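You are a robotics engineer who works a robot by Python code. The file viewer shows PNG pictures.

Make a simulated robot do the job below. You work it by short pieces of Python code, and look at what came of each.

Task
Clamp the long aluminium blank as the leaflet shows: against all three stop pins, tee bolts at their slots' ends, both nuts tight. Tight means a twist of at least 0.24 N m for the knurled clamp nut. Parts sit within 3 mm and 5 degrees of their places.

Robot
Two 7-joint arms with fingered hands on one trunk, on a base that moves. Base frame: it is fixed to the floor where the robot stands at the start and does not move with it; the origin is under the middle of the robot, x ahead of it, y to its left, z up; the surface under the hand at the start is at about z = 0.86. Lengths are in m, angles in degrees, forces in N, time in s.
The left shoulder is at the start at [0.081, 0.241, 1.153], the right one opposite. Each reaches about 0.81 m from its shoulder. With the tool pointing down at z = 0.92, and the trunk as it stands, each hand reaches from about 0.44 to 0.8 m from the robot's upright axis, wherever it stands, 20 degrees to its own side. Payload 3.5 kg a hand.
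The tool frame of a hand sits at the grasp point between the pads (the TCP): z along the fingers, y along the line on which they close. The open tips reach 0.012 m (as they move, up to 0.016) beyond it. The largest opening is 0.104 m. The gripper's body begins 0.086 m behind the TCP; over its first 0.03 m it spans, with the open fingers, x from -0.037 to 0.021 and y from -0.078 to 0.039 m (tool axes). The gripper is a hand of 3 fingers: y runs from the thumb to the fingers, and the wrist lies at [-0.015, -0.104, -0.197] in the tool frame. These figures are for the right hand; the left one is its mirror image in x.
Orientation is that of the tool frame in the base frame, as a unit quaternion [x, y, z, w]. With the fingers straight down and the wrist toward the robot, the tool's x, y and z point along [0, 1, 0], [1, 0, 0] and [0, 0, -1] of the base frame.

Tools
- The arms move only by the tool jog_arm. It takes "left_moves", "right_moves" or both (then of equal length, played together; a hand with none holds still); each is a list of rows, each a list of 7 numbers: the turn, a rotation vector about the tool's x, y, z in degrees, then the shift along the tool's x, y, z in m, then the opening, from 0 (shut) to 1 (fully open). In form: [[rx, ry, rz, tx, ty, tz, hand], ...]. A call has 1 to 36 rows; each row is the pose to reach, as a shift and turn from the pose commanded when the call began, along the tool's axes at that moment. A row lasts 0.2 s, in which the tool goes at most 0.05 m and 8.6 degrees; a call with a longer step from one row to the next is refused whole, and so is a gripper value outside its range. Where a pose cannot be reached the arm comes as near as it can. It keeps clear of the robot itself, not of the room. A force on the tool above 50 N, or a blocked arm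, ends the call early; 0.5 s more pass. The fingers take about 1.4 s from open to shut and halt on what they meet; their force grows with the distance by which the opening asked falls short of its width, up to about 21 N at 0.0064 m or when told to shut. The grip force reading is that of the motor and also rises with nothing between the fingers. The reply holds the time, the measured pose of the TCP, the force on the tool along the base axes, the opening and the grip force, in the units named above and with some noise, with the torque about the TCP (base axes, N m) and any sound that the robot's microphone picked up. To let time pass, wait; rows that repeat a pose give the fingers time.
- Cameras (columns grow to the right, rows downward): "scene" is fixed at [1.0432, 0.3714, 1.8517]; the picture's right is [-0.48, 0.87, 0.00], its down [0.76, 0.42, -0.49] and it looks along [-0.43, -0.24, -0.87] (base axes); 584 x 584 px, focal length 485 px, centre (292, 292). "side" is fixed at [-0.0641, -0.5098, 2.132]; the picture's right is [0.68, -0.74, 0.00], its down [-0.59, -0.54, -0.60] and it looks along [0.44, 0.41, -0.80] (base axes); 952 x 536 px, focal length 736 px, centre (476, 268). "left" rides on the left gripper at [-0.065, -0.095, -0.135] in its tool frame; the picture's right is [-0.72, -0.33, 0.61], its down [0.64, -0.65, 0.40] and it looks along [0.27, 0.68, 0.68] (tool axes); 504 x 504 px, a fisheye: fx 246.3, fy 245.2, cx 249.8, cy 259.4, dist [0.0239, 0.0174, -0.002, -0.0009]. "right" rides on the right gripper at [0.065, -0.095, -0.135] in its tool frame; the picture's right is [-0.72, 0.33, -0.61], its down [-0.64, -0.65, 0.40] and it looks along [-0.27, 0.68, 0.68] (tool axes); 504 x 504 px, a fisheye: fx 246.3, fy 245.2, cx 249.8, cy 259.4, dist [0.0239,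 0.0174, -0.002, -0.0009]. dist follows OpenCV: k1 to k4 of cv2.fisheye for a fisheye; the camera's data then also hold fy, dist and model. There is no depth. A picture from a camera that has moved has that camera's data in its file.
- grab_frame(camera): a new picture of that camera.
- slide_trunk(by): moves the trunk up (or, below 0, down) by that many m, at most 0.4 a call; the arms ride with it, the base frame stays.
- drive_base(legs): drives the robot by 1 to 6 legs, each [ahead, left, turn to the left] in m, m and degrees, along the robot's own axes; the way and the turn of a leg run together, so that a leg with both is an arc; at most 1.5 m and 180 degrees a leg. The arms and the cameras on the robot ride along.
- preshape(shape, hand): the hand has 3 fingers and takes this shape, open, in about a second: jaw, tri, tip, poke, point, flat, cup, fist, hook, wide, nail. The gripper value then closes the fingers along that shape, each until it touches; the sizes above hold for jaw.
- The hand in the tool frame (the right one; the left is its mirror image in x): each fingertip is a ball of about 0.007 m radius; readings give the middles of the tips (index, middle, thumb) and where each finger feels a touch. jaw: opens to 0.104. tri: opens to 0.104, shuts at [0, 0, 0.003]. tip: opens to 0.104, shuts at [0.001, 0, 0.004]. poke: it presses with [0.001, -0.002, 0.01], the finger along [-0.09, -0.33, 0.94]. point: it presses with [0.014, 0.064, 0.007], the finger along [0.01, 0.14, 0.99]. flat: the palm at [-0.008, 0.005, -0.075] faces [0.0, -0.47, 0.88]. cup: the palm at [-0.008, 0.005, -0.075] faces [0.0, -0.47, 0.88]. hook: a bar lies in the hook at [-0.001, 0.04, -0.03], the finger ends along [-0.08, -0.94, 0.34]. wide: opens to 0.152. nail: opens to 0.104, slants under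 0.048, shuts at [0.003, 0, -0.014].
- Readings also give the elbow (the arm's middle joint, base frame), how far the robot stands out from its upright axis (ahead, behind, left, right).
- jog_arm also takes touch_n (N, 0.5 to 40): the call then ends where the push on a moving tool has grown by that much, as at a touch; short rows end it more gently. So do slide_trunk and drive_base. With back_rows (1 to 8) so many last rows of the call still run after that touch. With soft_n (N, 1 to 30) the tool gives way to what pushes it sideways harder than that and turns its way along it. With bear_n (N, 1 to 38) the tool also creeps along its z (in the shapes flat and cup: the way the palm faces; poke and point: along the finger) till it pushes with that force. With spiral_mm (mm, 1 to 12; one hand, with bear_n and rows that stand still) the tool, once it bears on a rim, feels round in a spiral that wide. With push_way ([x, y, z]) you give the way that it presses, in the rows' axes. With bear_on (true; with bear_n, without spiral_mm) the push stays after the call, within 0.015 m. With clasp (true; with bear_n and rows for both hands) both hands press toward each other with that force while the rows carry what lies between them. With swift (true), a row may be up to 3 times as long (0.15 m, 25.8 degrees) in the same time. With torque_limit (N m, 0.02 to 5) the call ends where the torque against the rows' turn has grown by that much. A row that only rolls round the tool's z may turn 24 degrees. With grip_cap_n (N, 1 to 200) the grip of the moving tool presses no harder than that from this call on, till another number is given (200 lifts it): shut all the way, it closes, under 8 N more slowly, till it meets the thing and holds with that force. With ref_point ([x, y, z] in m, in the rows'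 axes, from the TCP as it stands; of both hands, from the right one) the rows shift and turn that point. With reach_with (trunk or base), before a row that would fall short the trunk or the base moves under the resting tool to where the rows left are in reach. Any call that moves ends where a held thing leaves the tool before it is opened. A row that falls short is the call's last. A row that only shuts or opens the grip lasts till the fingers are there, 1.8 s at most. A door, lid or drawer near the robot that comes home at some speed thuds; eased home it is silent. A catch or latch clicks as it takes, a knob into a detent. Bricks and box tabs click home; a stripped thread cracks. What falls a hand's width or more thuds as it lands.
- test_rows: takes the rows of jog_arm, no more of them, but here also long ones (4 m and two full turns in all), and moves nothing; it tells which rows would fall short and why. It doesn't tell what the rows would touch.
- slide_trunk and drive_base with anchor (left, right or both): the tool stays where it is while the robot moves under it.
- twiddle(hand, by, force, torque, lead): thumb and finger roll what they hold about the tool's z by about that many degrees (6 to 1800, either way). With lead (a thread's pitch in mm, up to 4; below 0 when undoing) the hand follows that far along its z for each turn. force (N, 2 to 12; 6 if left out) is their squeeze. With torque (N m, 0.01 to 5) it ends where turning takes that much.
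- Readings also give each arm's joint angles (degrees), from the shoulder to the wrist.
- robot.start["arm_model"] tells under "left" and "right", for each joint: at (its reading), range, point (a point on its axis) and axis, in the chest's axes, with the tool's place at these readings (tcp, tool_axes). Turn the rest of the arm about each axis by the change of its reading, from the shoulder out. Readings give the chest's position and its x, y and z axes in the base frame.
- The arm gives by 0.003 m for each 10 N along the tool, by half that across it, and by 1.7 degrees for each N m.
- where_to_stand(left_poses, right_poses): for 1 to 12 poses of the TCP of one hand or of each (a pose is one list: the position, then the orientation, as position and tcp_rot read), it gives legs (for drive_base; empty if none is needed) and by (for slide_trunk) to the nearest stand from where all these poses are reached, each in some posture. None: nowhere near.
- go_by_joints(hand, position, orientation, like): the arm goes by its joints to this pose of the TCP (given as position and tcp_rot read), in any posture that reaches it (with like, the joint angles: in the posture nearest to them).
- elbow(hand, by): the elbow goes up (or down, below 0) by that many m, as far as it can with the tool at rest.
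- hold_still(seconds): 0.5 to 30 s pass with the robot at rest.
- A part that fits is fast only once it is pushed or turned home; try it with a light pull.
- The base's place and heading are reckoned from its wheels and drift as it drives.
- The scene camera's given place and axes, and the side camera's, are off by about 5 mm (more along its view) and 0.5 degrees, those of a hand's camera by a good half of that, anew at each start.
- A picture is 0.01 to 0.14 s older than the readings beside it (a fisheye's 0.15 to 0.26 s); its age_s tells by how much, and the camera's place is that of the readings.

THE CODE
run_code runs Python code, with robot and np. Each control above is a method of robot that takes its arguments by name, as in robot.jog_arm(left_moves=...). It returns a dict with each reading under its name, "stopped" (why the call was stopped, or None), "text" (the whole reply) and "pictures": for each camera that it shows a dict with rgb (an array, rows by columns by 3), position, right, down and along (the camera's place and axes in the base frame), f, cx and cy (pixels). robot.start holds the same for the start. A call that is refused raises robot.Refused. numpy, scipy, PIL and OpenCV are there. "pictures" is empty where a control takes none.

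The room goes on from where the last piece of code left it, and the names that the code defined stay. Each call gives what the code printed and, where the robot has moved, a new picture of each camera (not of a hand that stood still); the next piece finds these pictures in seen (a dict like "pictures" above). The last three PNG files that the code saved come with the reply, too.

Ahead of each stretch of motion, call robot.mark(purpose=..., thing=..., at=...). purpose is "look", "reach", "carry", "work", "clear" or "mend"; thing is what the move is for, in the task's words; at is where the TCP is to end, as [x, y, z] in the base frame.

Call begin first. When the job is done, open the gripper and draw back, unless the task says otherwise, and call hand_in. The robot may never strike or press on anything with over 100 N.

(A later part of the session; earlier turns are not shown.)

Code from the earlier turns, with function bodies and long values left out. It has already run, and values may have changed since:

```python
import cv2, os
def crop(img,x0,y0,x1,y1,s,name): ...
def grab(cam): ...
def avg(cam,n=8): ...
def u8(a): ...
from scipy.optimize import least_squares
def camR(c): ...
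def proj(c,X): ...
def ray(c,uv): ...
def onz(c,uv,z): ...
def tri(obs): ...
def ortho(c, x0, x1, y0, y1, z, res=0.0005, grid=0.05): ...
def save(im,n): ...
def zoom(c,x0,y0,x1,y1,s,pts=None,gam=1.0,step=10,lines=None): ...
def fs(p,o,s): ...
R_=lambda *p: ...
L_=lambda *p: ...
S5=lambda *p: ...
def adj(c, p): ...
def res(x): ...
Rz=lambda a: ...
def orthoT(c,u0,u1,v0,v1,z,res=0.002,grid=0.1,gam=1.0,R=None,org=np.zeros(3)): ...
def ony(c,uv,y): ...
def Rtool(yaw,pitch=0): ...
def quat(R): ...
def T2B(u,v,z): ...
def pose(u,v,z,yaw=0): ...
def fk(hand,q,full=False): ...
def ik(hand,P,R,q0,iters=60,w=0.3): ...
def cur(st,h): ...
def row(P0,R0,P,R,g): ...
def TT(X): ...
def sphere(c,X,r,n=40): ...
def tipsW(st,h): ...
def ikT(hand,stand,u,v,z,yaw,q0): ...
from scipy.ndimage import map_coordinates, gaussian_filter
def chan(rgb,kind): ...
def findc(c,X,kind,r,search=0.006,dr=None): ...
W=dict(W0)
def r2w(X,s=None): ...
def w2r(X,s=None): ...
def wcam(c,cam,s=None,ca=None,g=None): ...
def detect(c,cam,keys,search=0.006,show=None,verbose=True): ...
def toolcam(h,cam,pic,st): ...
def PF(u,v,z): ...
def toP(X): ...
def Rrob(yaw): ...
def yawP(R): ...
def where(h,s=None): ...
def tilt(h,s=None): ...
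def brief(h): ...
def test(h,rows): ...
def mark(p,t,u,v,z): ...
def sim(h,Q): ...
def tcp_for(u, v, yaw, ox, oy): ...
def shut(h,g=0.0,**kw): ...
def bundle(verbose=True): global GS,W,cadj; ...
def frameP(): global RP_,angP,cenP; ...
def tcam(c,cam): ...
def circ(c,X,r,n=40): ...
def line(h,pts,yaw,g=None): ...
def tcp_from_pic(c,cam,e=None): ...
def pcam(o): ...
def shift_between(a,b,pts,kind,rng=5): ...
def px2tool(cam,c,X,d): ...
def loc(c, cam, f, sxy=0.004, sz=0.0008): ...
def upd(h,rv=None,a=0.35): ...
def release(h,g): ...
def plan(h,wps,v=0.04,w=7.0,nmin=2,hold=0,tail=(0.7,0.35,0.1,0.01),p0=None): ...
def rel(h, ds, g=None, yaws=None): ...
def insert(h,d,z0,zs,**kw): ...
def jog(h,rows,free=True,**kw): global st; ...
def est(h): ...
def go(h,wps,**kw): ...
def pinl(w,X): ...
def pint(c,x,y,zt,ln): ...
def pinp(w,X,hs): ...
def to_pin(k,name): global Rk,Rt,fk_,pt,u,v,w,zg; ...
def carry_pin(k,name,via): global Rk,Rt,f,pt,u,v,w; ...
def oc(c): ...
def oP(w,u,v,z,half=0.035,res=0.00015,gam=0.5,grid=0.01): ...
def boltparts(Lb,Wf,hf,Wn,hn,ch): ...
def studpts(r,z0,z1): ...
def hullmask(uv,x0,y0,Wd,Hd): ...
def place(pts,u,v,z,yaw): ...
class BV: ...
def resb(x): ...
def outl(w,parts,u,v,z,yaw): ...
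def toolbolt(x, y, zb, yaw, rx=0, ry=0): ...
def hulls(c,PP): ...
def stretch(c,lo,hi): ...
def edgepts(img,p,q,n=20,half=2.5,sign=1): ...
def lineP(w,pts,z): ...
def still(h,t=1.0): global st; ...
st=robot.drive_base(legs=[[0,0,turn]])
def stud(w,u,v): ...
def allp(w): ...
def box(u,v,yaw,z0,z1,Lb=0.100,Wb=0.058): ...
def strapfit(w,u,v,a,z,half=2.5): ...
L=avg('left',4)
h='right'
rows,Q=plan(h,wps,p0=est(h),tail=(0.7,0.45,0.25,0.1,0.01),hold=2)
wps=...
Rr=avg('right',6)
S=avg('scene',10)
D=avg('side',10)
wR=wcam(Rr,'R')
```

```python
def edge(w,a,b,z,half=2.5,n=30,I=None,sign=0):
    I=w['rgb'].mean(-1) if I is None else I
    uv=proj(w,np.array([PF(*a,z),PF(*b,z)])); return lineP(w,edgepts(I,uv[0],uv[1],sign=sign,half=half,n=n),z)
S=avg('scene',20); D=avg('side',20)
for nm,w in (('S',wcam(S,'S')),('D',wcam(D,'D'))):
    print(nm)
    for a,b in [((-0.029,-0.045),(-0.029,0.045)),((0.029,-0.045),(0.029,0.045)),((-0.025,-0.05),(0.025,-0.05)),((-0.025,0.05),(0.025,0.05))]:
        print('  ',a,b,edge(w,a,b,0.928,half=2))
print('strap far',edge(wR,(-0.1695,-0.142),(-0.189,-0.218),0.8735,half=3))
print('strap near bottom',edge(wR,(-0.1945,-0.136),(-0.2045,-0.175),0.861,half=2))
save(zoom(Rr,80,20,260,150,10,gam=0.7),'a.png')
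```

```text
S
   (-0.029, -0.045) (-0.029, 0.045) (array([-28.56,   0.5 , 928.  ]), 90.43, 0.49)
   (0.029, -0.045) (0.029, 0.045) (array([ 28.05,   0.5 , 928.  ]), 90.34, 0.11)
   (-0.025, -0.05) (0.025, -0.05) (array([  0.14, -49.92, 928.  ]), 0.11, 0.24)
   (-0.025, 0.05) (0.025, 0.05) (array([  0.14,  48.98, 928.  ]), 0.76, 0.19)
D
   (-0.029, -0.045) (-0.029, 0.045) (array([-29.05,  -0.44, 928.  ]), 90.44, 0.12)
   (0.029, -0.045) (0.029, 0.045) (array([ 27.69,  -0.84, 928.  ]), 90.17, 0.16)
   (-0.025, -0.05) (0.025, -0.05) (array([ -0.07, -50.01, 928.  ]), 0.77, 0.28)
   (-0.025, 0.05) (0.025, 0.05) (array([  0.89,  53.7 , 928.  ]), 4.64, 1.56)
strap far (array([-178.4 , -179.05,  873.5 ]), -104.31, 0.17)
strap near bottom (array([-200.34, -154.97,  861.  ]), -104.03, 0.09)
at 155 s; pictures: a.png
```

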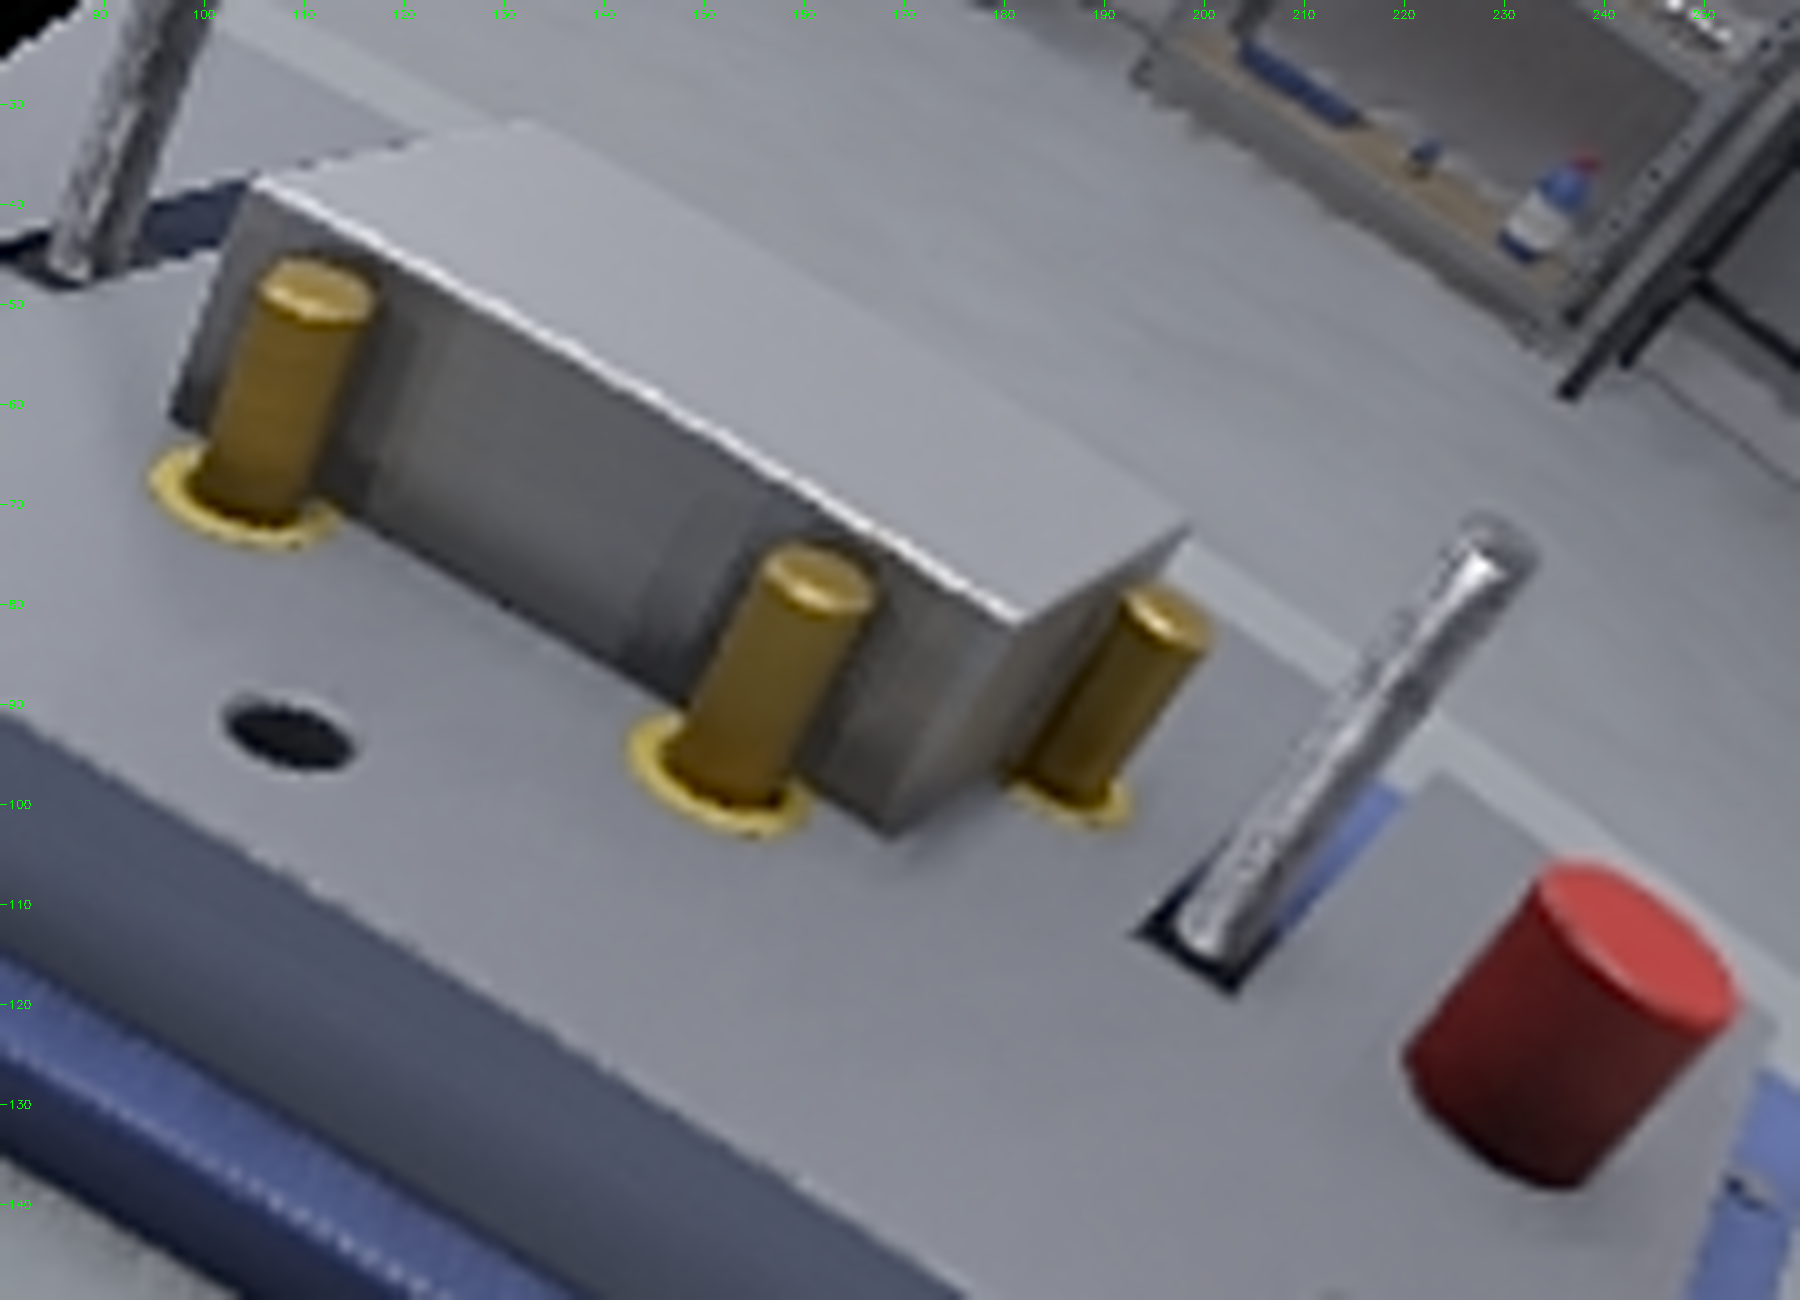

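```python
for nm,w in (('S',wcam(S,'S')),('D',wcam(D,'D'))):
    print(nm,'plate near',edge(w,(-0.08,-0.14),(-0.08,0.14),0.900,half=2,n=60),'far',edge(w,(0.085,-0.06),(0.085,0.06),0.900,half=2,n=60))
f=detect(Rr,'R',['h1','h2','scr1','strapR'],0.004,'b.png')
def ellfit(w,X,r,I=None,half=2.0,sign=1,angs=None,it=2):
    # fit a circle on the plane z=X[2] (world X) to edge points; sign=+1: brighter outside
    I=w['rgb'].mean(-1) if I is None else I
    t=np.radians(np.arange(0,360,10) if angs is None else np.array(angs))
    X=np.array(X,float)
    for _ in range(it):
        c=proj(w,X); E=proj(w,X+r*(np.c_[np.cos(t),np.sin(t),0*t]@RP_.T)); ts=np.arange(-half,half+.01,0.1); pts=[]
        for e in E:
            n=(e-c)/np.linalg.norm(e-c); P=e+ts[:,None]*n; g=np.gradient(map_coordinates(I,[P[:,1],P[:,0]],order=3,mode='nearest'))*sign
            i=np.argmax(g); m=slice(max(0,i-8),i+9); wg=np.clip(g[m],1e-9,None)**2; pts.append(onz(w,e+n*(ts[m]@wg/wg.sum()),X[2]))
        pts=np.array(pts); s=least_squares(lambda x:(np.linalg.norm(pts[:,:2]-x[:2],axis=1)-x[2])*1000,[X[0],X[1],r],loss='soft_l1',f_scale=0.2,x_scale=0.001)
        X[:2]=s.x[:2]; r=s.x[2]
    return X,r,np.std(s.fun),pts
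X,r,e,pts=ellfit(wR,PF(-0.1935,-0.186,0.8735),0.006)
print(toP(X)*1000,r*1000,e); print((np.linalg.norm(pts[:,:2]-X[:2],axis=1)*1000).round(1))
tR=tcam(Rr,'R'); px=proj(wR,X); zt=Rr['position'][2]
Pw,Rw_=cur(st,h)
print('hole in tool frame',onz(tR,px,0.8971-0.8735)*1000)
```

```text
S plate near (array([-80.64,   4.58, 900.  ]), 89.46, 2.92) far (array([ 84.6 ,   0.91, 900.  ]), 90.19, 0.08)
D plate near (array([-82.93,  -4.98, 900.  ]), 89.84, 2.65) far (array([ 84.52,  -0.9 , 900.  ]), 90.14, 0.13)
h1 [-0.1988 -1.7558] 3.8 [216.1 154.2]
h2 [ 0.5616 -2.1324] 4.2 [108.3  92.9]
scr1 [-0.1225 -1.044 ] 2.8 [233.9 206.2]
strapR [0.1207 1.5184] 2.2 [223.8 307. ]
[-193.3703 -185.756   873.5   ] 5.965321296687996 0.4417002110983564
[6.5 6.4 6.2 6.1 6.  6.  5.9 5.8 5.6 5.5 5.5 5.4 5.5 5.8 6.2 6.1 6.1 6.3 6.3 6.2 7.6 6.  5.9 5.8 6.  6.1 5.8 5.7 5.5 5.5 5.6 5.7 5.3 6.6 6.6 6.5]
hole in tool frame [ 3.689   1.7539 23.6   ]
at 155 s; pictures: b.png
```

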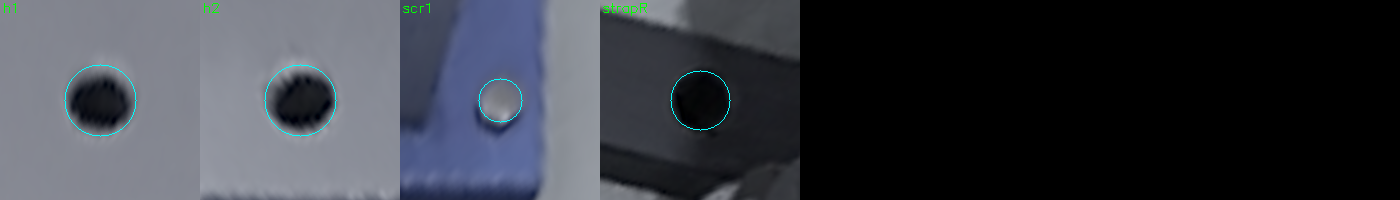

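```python
print({k:v for k,v in st.items() if 'tip' in k or 'finger' in k})
d=Rtool(-13.9)@np.array([0.0042,0.0017,0]); print(d)
z0=est(h)[2]
insert(h,d[:2],z0,[0.891,0.884,0.879,0.876,0.874,0.873],touch_n=3)
jog(h,[[0,0,0,0,0,0,0.0]],grip_cap_n=14)
print(st['text'])
Rr=avg('right',6)
save(zoom(Rr,150,220,330,400,6,gam=0.6),'a.png')
```

```text
{'left_fingertips': [[-0.0066, 0.0585, 0.0033], [0.011, 0.0595, 0.0041], [0.0003, -0.0591, 0.0021]], 'right_fingertips': [[0.0059, 0.0309, 0.0047], [-0.0108, 0.0303, 0.0036], [0.0003, -0.0313, 0.0028]]}
[0.0027 0.0037 0.    ]
t 156.8 right at [-194.7 -183.5  874.1] yaw -14.1 tilt [-0.25  0.07] F [ 0.3 -0.2 -0.3] M [0.0, 0.02, 0.03] w 0.0469 gf 0.3 stop None q [102.5, 54.1, -110.2, 127.3, 42.2, -76.9, 98.0] elb [-0.394 -0.423  1.15 ]
   > right joints allow a turn about the tool's z of: [90.0, -60.0]
   est [-192.6 -183.8  873.4] -13.8
t 158.4 right at [-194.4 -183.4  874.1] yaw -14.1 tilt [-0.25  0.07] F [1.6 0.5 0.7] M [0.0, -0.01, 0.01] w 0.0226 gf 13.3 stop None q [102.5, 54.0, -110.2, 127.3, 42.1, -76.8, 98.0] elb [-0.394 -0.423  1.15 ]
   > left_mean force: [-0.26, -0.08, -0.14]
   > right_mean force: [0.24, -0.13, -0.31]
   > right_touch: [[0.005, 0.0137, 0.0037], [-0.0109, 0.0137, 0.0044], [-0.0001, -0.0139, 0.0033]]
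   > right joints allow a turn about the tool's z of: [90.0, -60.0]
   est [-193.1 -183.7  873.6] -13.9
clock: 158.4
left_position: [0.74, 0.4943, 1.2009]
left_tcp_rot: [0.814, 0.581, -0.001, 0.001]
left_contact_force: [-0.5, 0.9, -1.1]
left_mean force: [-0.26, -0.08, -0.14]
left_moment: [-0.02, -0.04, -0.01]
left_grip_width: 0.1037
left_grip_force: 0.2
left_shape: jaw
left_fingertips: [[-0.0066, 0.0585, 0.0033], [0.011, 0.0595, 0.0041], [0.0003, -0.0591, 0.0021]]
left_joint angles: [108.3, 49.4, -46.8, 111.4, 79.3, -115.3, 52.6]
left_elbow: [0.6373, 0.7399, 1.1995]
right_position: [0.5985, 0.0301, 0.8741]
right_tcp_rot: [0.879, 0.476, -0.001, -0.002]
right_contact_force: [1.7, -0.1, 0.7]
right_mean force: [0.24, -0.13, -0.31]
right_moment: [0.0, -0.01, 0.01]
right_grip_width: 0.0226
right_grip_force: 13.3
right_shape: jaw
right_fingertips: [[0.0057, 0.0183, 0.0042], [-0.0112, 0.0185, 0.0034], [0.0004, -0.019, 0.0029]]
right_touch: [[0.005, 0.0137, 0.0037], [-0.0109, 0.0137, 0.0044], [-0.0001, -0.0139, 0.0033]]
right_joint angles: [102.5, 54.0, -110.2, 127.3, 42.1, -76.8, 98.0]
right_elbow: [0.3319, -0.1316, 1.1504]
right joints allow a turn about the tool's z of: [90.0, -60.0]
trunk travel left (down, up): [-0.248, 0.506]
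robot x, y, heading: [0.2162, 0.4007, -19.0]
stands out: [0.542, 0.24, 0.533, 0.537]
chest position: [0.2751, 0.3846, 1.1546]
chest axes: [[0.9317, -0.3196, -0.1728], [0.3245, 0.9459, -0.0001], [0.1635, -0.056, 0.985]]
at 158 s; pictures: scene, right, side, a.png
```

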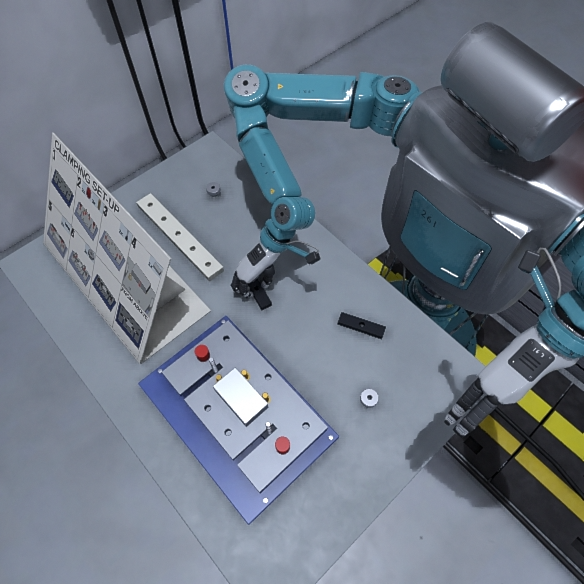

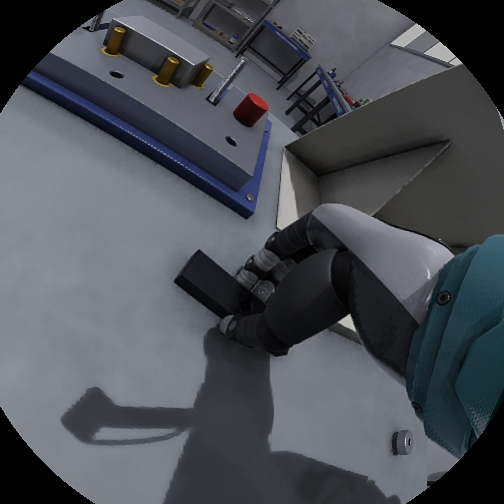

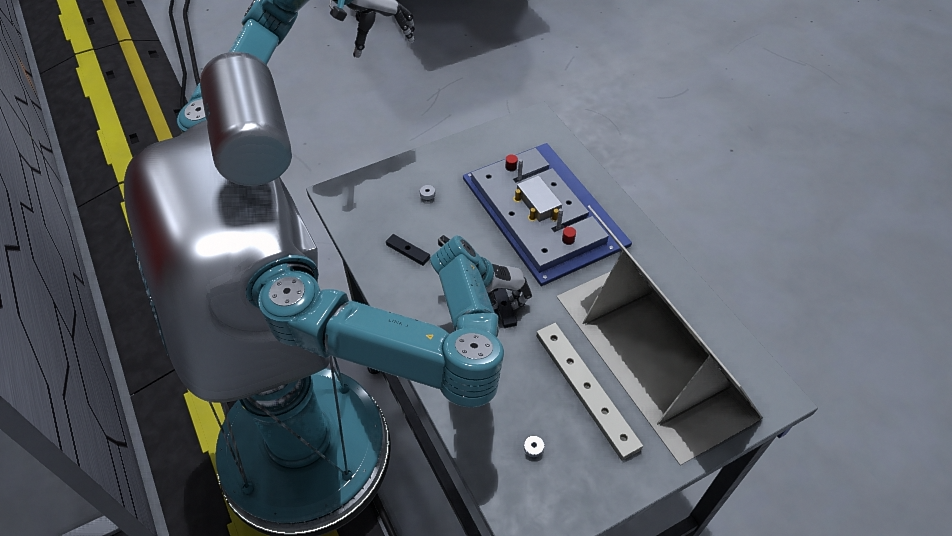

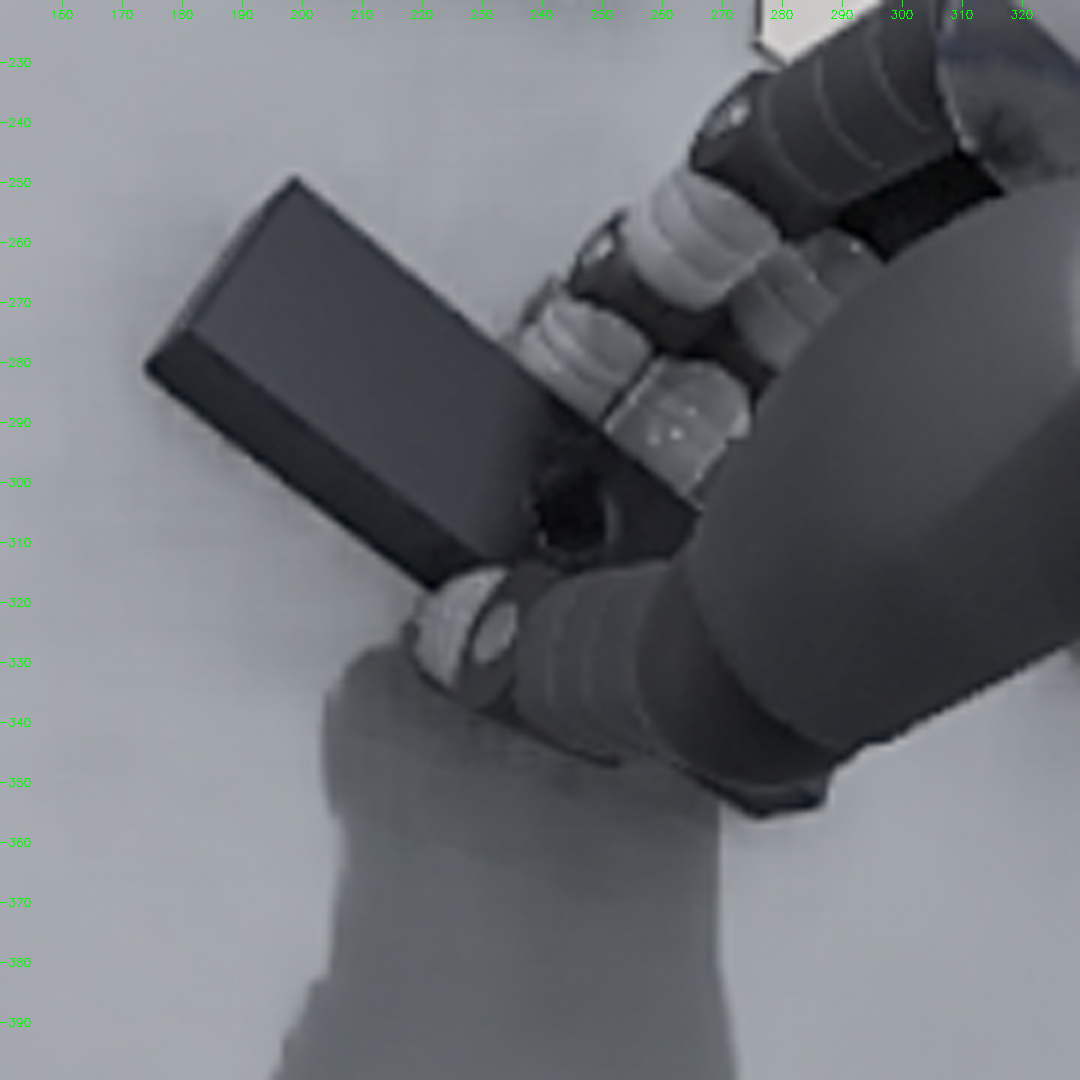

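```python
tR=tcam(Rr,'R'); R0pick=Rr
def tedge(t,a,b,z,half=2.5,n=30,sign=0):
    I=t['rgb'].mean(-1); uv=proj(t,np.array([[*a,z],[*b,z]])); pts=edgepts(I,uv[0],uv[1],sign=sign,half=half,n=n)
    X=np.array([onz(t,p,z) for p in pts]); c=X.mean(0); d=np.linalg.svd(X[:,:2]-c[:2])[2][0]
    if d@(X[-1]-X[0])[:2]<0: d=-d
    return (c*1000).round(2),round(float(np.degrees(np.arctan2(d[1],d[0]))),2),round(float(np.std((X[:,:2]-c[:2])@[-d[1],d[0]])*1000),2)
for p,z in [((198.8,249.3),0.0005),((181,274),0.0005),((173.7,280.8),0.0128),((244.5,305.5),0.0005)]: print(p,onz(tR,p,z)*1000)
print('far top',tedge(tR,(0.014,0.013),(0.046,0.013),0.0005))
print('near top',tedge(tR,(0.014,-0.013),(0.046,-0.013),0.0005,half=1.8))
print('near bot',tedge(tR,(0.02,-0.013),(0.046,-0.013),0.0128))
print('end',tedge(tR,(0.049,-0.011),(0.049,0.011),0.0005))
p=est(h)
wps=[(p[0],p[1],0.89,-13.9,0),(-0.175,-0.168,0.935,-12,0),(-0.10,-0.112,0.974,-5,0),(-0.03,-0.087,0.978,-0.5,0),(0.0,-0.084,0.976,0,0)]
rows,Q=plan(h,wps,p0=est(h),v=0.034,tail=(0.7,0.45,0.25,0.1,0.01),hold=2); print(Q.round(3)); test(h,rows)
```

```text
(198.8, 249.3) [49.9307 12.4583  0.5   ]
(181, 274) [ 49.9308 -13.3319   0.5   ]
(173.7, 280.8) [ 49.932  -13.7889  12.8   ]
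(244.5, 305.5) [-1.4198 -0.7942  0.5   ]
far top (array([30.17, 13.05,  0.5 ]), -0.4, 0.1)
near top (array([ 30.25, -13.3 ,   0.5 ]), -0.34, 0.08)
near bot (array([ 33.26, -14.53,  12.8 ]), -0.25, 0.05)
end (array([50.48, -0.4 ,  0.5 ]), 89.51, 0.07)
[[ -0.193  -0.184   0.888 -13.9     0.   ]
 [ -0.188  -0.179   0.913 -13.334   0.   ]
 [ -0.173  -0.166   0.937 -11.788   0.   ]
 [ -0.153  -0.149   0.954  -9.759   0.   ]
 [ -0.13   -0.131   0.966  -7.576   0.   ]
 [ -0.105  -0.114   0.973  -5.359   0.   ]
 [ -0.076  -0.101   0.976  -3.125   0.   ]
 [ -0.047  -0.091   0.978  -1.157   0.   ]
 [ -0.025  -0.086   0.978  -0.385   0.   ]
 [ -0.011  -0.085   0.977  -0.109   0.   ]
 [ -0.003  -0.084   0.976  -0.02    0.   ]
 [ -0.     -0.084   0.976  -0.001   0.   ]
 [  0.     -0.084   0.976   0.      0.   ]]
15 rows: every row is in reach
at 158 s; pictures: scene, side
```

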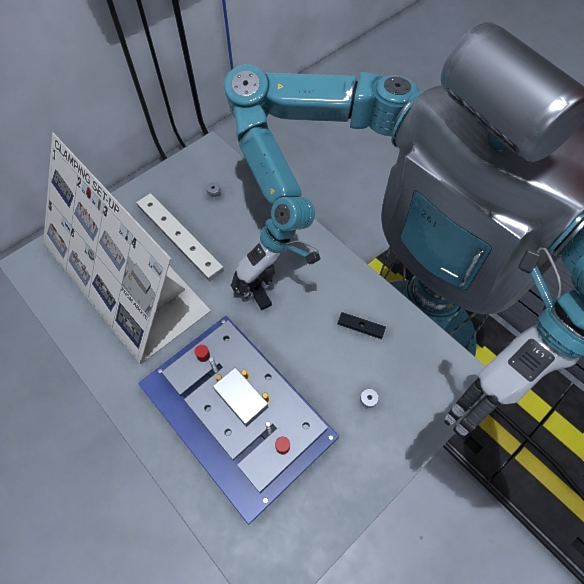

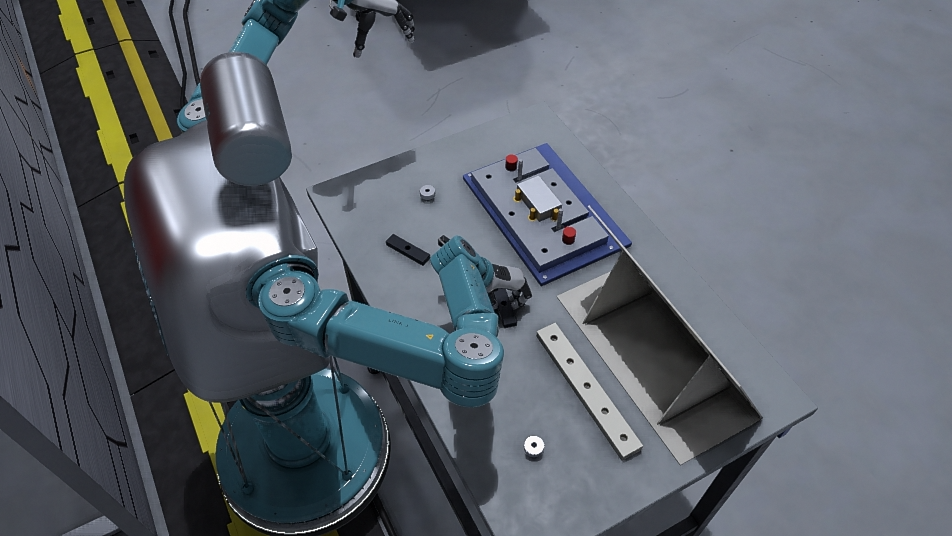

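```python
mark('carry','clamp strap (right)',0,-0.084,0.941)
jog(h,rows)
Rr=avg('right',8); tR=tcam(Rr,'R')
print('far top',tedge(tR,(0.014,0.013),(0.046,0.013),0.0005))
print('near top',tedge(tR,(0.014,-0.013),(0.046,-0.013),0.0005,half=1.8))
print('near bot',tedge(tR,(0.02,-0.013),(0.046,-0.013),0.0128))
print('end',tedge(tR,(0.049,-0.011),(0.049,0.011),0.0005))
save(zoom(Rr,60,150,360,450,5,gam=0.7),'a.png')
```

```text
t 161.5 right at [  0.9 -84.3 974.6] yaw 0.0 tilt [ 0.03 -0.16] F [-0.1  0.3 -2.3] M [-0.02, 0.03, 0.02] w 0.0223 gf 14.0 stop None q [107.2, 23.2, -98.9, 72.5, 67.9, -63.7, 56.8] elb [-0.307 -0.285  1.184]
   > left_mean force: [-0.53, -0.08, 0.18]
   > right_mean force: [0.08, -0.14, -2.81]
   > right_touch: [[0.0058, 0.0137, 0.0037], [-0.0111, 0.0143, 0.0036], [0.0, -0.0127, 0.0034]]
   > right joints allow a turn about the tool's z of: [60.0, -70.0]
   est [  0.5 -84.2 975.2] 0.0
far top (array([30.27, 12.23,  0.5 ]), -1.16, 0.54)
near top (array([ 30.29, -13.69,   0.5 ]), -0.6, 0.08)
near bot (array([ 33.29, -14.83,  12.8 ]), -0.06, 0.06)
end (array([50.45, -0.4 ,  0.5 ]), 90.25, 0.2)
at 162 s; pictures: scene, right, side, a.png
```

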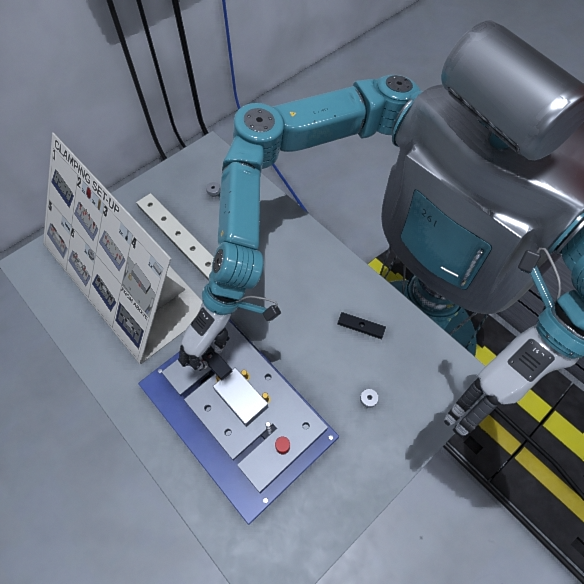

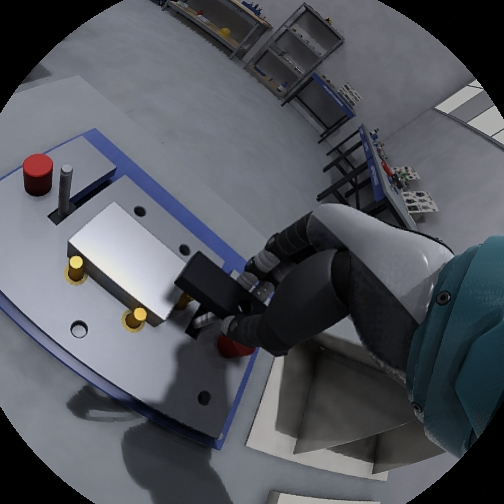

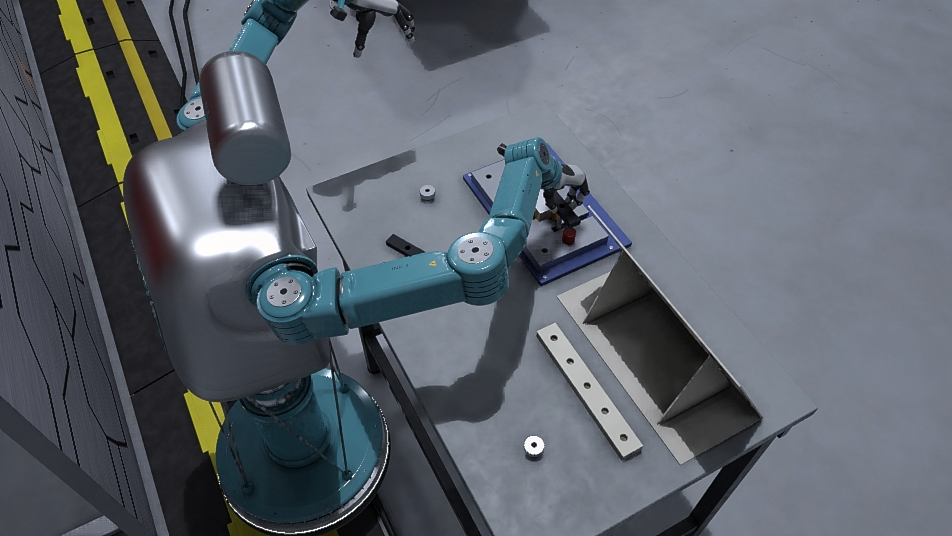

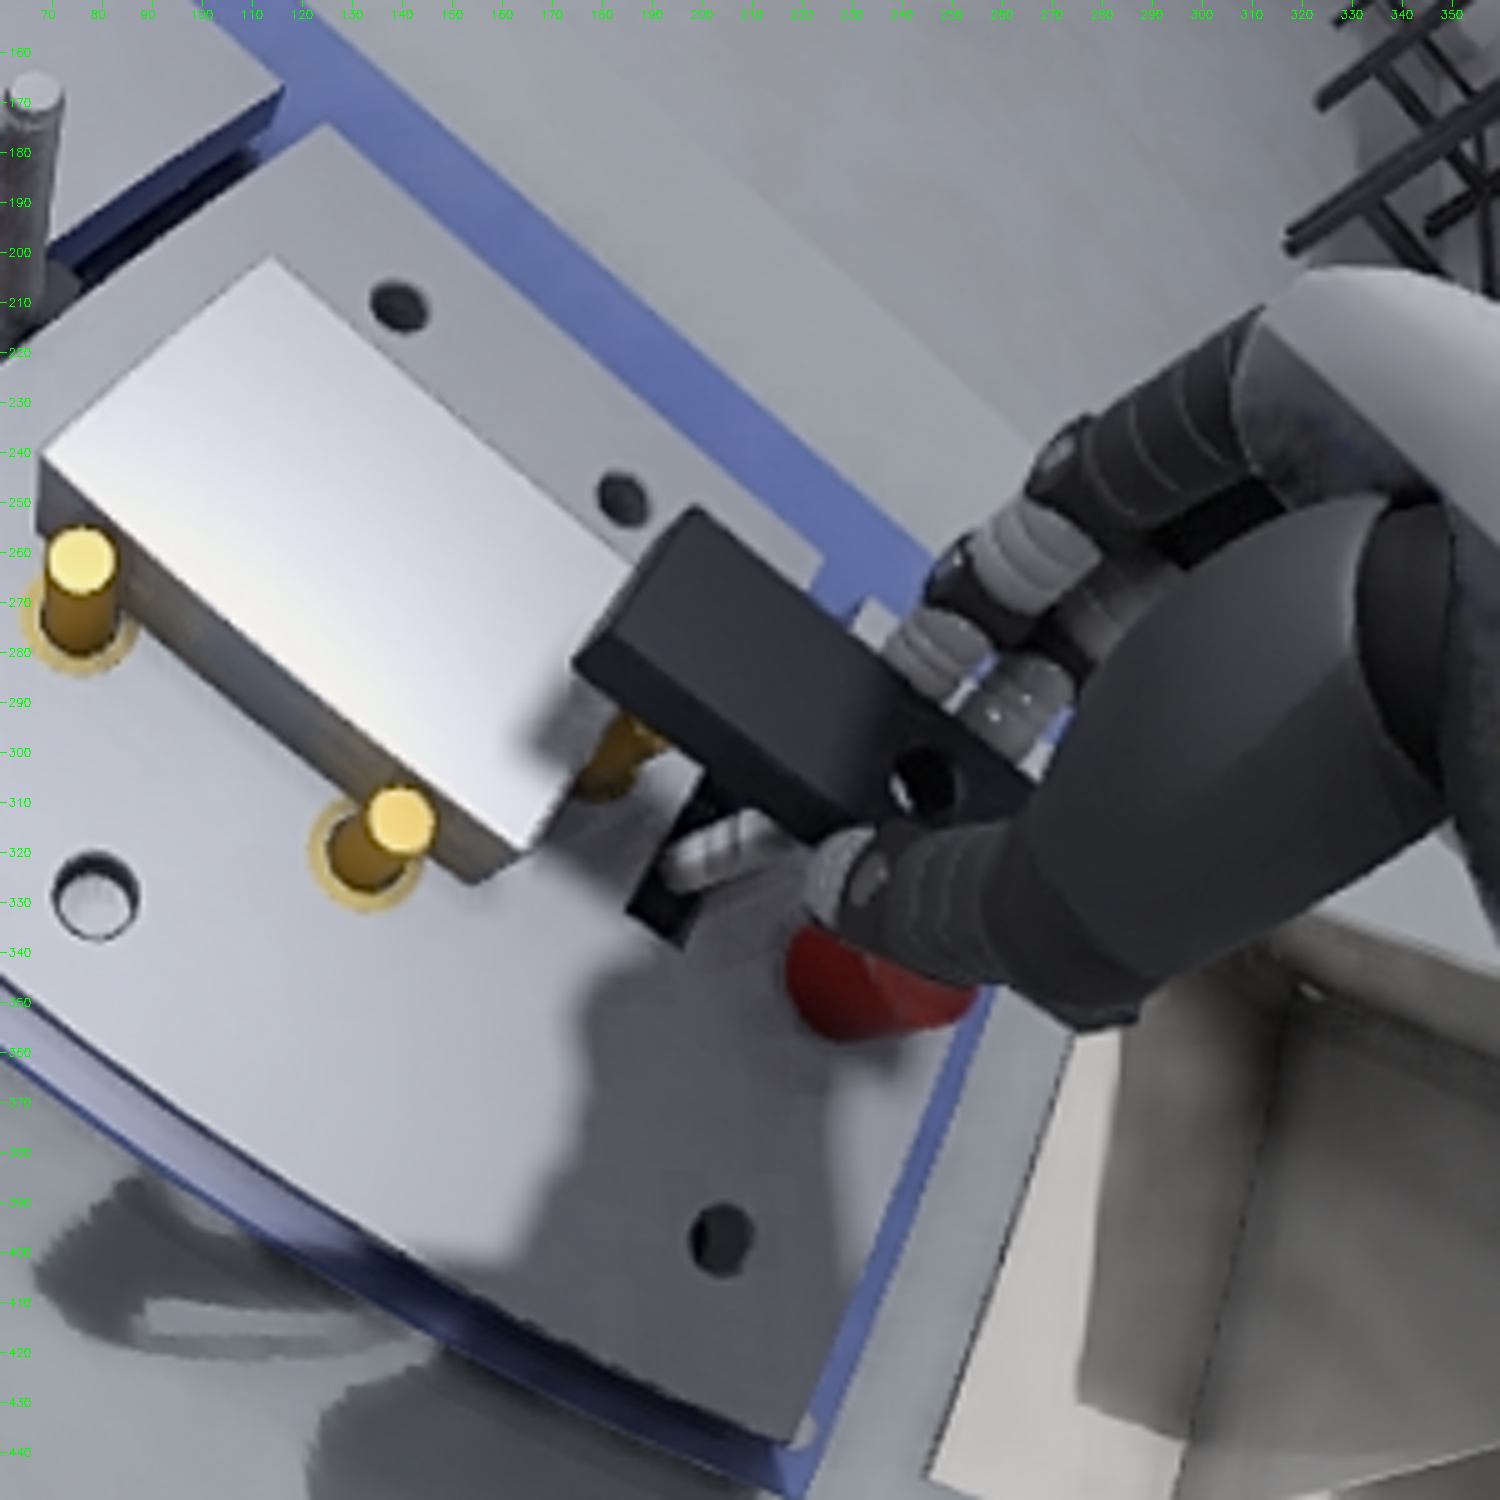

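```python
f=detect(Rr,'R',['h1','h2','h4','h5','yB','yC'],0.004,'b.png')
P,Rm,wl=loc(Rr,'R',f); print('TCP',P*1000,'yaw',np.degrees(np.arctan2(Rm[1,1],Rm[0,1])),'tilt',np.degrees(Rm[:2,2]))
X,r,e,pts=ellfit(wl,PF(P[0]-0.0005,P[1]-0.001,P[2]-0.0005),0.006); print('hole',toP(X)*1000,r*1000,e)
print('hole tool',Rm.T@(toP(X)-P)*1000)
lines=[circ(wl,PF(0,-0.084,z),0.005) for z in (0.9,0.915,0.93,0.945,0.957)]+[circ(wl,X,r)]+[circ(wl,PF(0,0.084,z),0.005) for z in (0.9,0.957)]
save(np.hstack([zoom(Rr,175,275,275,365,10,gam=0.5,lines=lines),zoom(Rr,175,275,275,365,10,gam=0.5)]),'a.png')
print('blank near top',edge(wl,(-0.029,-0.045),(-0.029,0.045),0.928,half=2),'far',edge(wl,(0.029,-0.04),(0.029,0.045),0.928,half=2),'left',edge(wl,(-0.025,0.05),(0.025,0.05),0.928,half=2),'near bottom',edge(wl,(-0.029,-0.02),(-0.029,0.02),0.900,half=2))
```

```text
h1 [ 2.2308 -0.3551] 3.6 [204.  397.6]
h2 [ 1.8026 -0.0247] 8.3 [ 78.7 329.1]
h4 [2.6719 0.0577] 5.5 [184.5 249.6]
h5 [2.6707 0.3739] 6.0 [139.6 210.8]
yB [2.5594 0.5474] 4.0 [133.5 319.4]
yC [2.5582 0.8636] 3.5 [ 75.8 272.1]
loc shift mm [-2.  -0.3 -0.9] res 0.62
TCP [ -0.0748 -84.4149 974.4412] yaw -0.11173170712234386 tilt [-0.0239 -0.2882]
hole [ -0.5207 -86.2322 973.9412] 5.281347543857861 0.5778569375636271
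hole tool [-1.8156 -0.4422  0.5093]
blank near top (array([-28.81,  -0.3 , 928.  ]), 90.38, 0.07) far (array([ 27.61,   2.17, 928.  ]), 90.14, 0.11) left (array([ -1.09,  48.69, 928.  ]), 0.48, 0.09) near bottom (array([-29.39,  -0.04, 900.  ]), 90.39, 0.06)
at 162 s; pictures: b.png, a.png
```

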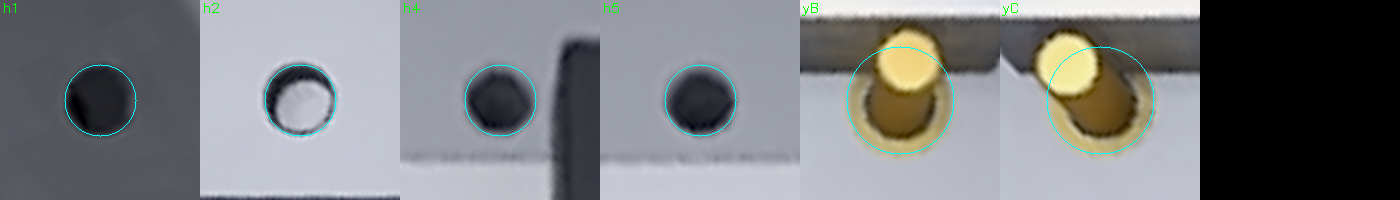

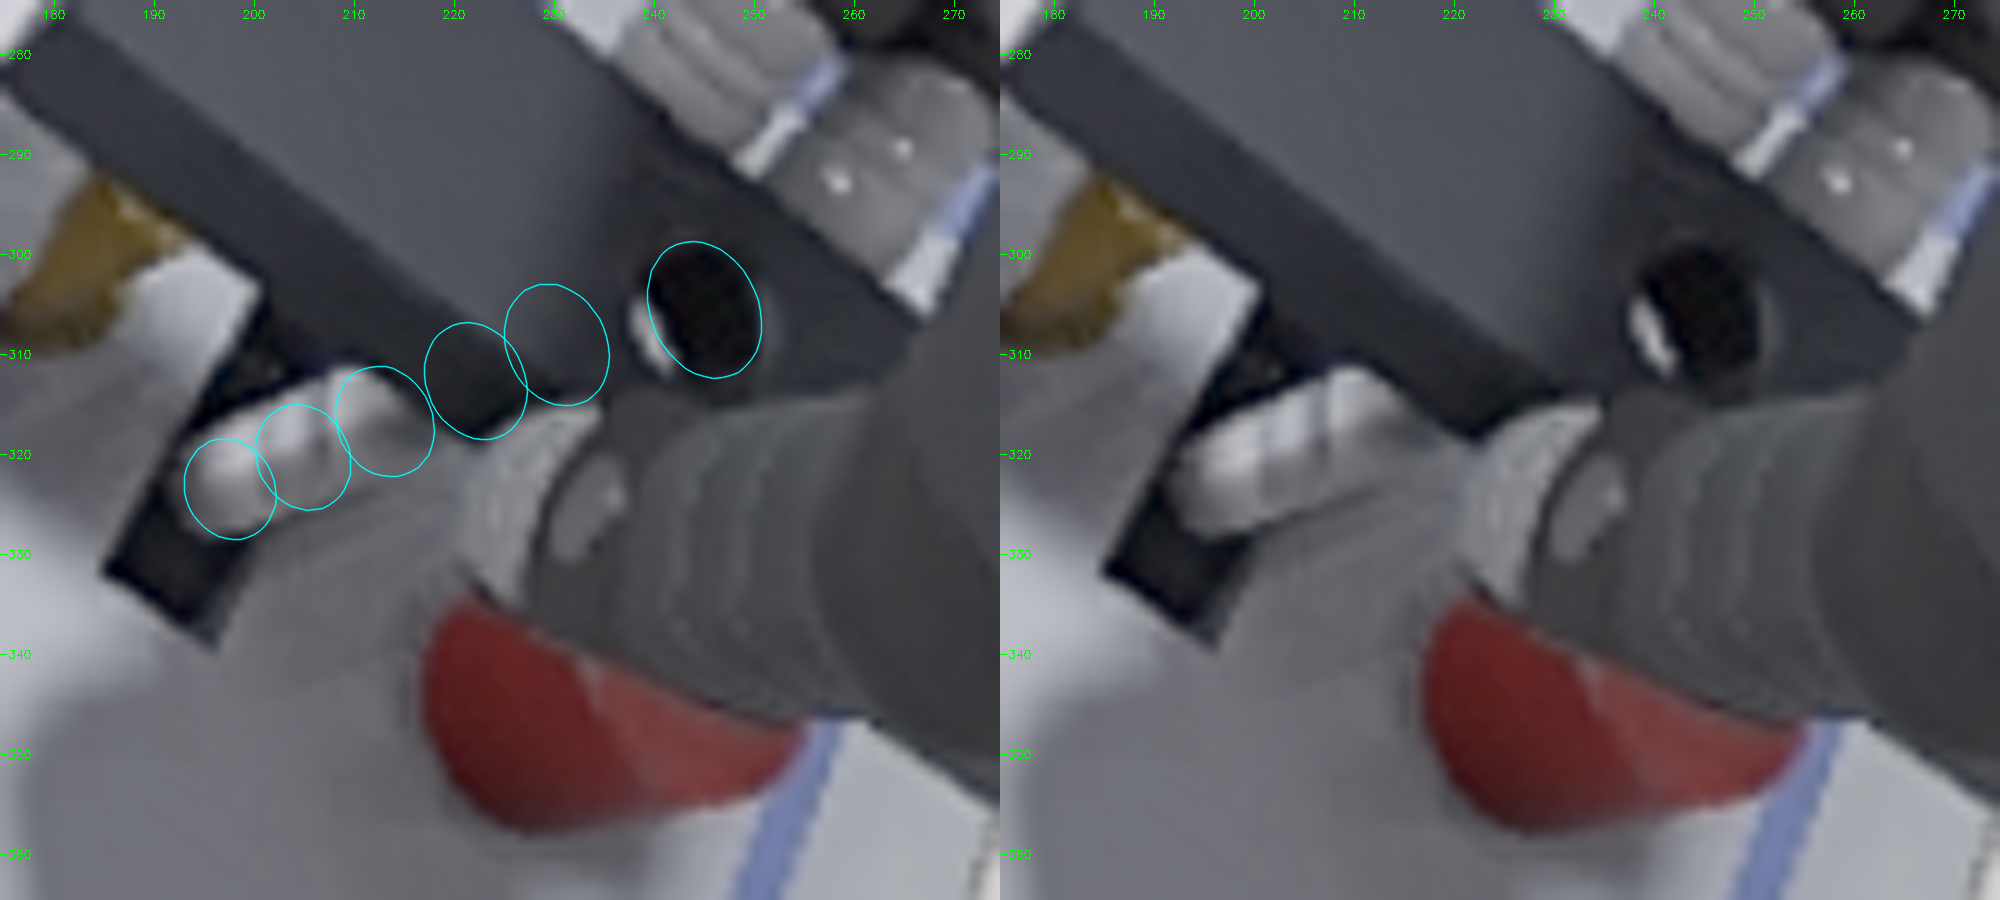

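```python
z0=0.9745
insert(h,(0.0007,0.0016),z0,[0.973,0.971,0.968,0.965,0.961,0.956,0.951,0.947,0.944,0.942,0.9405,0.939,0.938],touch_n=2.5)
Rr=avg('right',8); tR=tcam(Rr,'R')
print('near top',tedge(tR,(0.014,-0.013),(0.046,-0.013),0.0005,half=1.8),'end',tedge(tR,(0.049,-0.011),(0.049,0.011),0.0005))
save(zoom(Rr,60,150,360,450,5,gam=0.7),'a.png')
```

```text
t 164.4 right at [  1.1 -83.4 944.6] yaw 0.0 tilt [ 0.03 -0.16] F [-0.5  0.8 -1.4] M [0.01, -0.04, 0.02] w 0.023 gf 14.3 stop stopped in row 12 (right hand): the force on the tool changed by as much as was asked; the commanded pose now lies on the row's line, as far along as the tool got q [105.1, 22.8, -101.0, 72.3, 65.9, -60.7, 59.0] elb [-0.304 -0.285  1.176]
   > right_touch: [[0.0051, 0.0136, 0.0041], [-0.0106, 0.0138, 0.0033], [0.0008, -0.0147, 0.002]]
   > right joints allow a turn about the tool's z of: [60.0, -70.0]
   > stopped in row 12 (right hand): the force on the tool changed by as much as was asked; the commanded pose now lies on the row's line, as far along as the tool got
   est [  1.2 -82.9 944.6] 0.0
near top (array([ 30.24, -13.19,   0.5 ]), 0.02, 0.07) end (array([50.43, -0.4 ,  0.5 ]), 89.82, 0.2)
at 164 s; pictures: scene, right, side, a.png
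```

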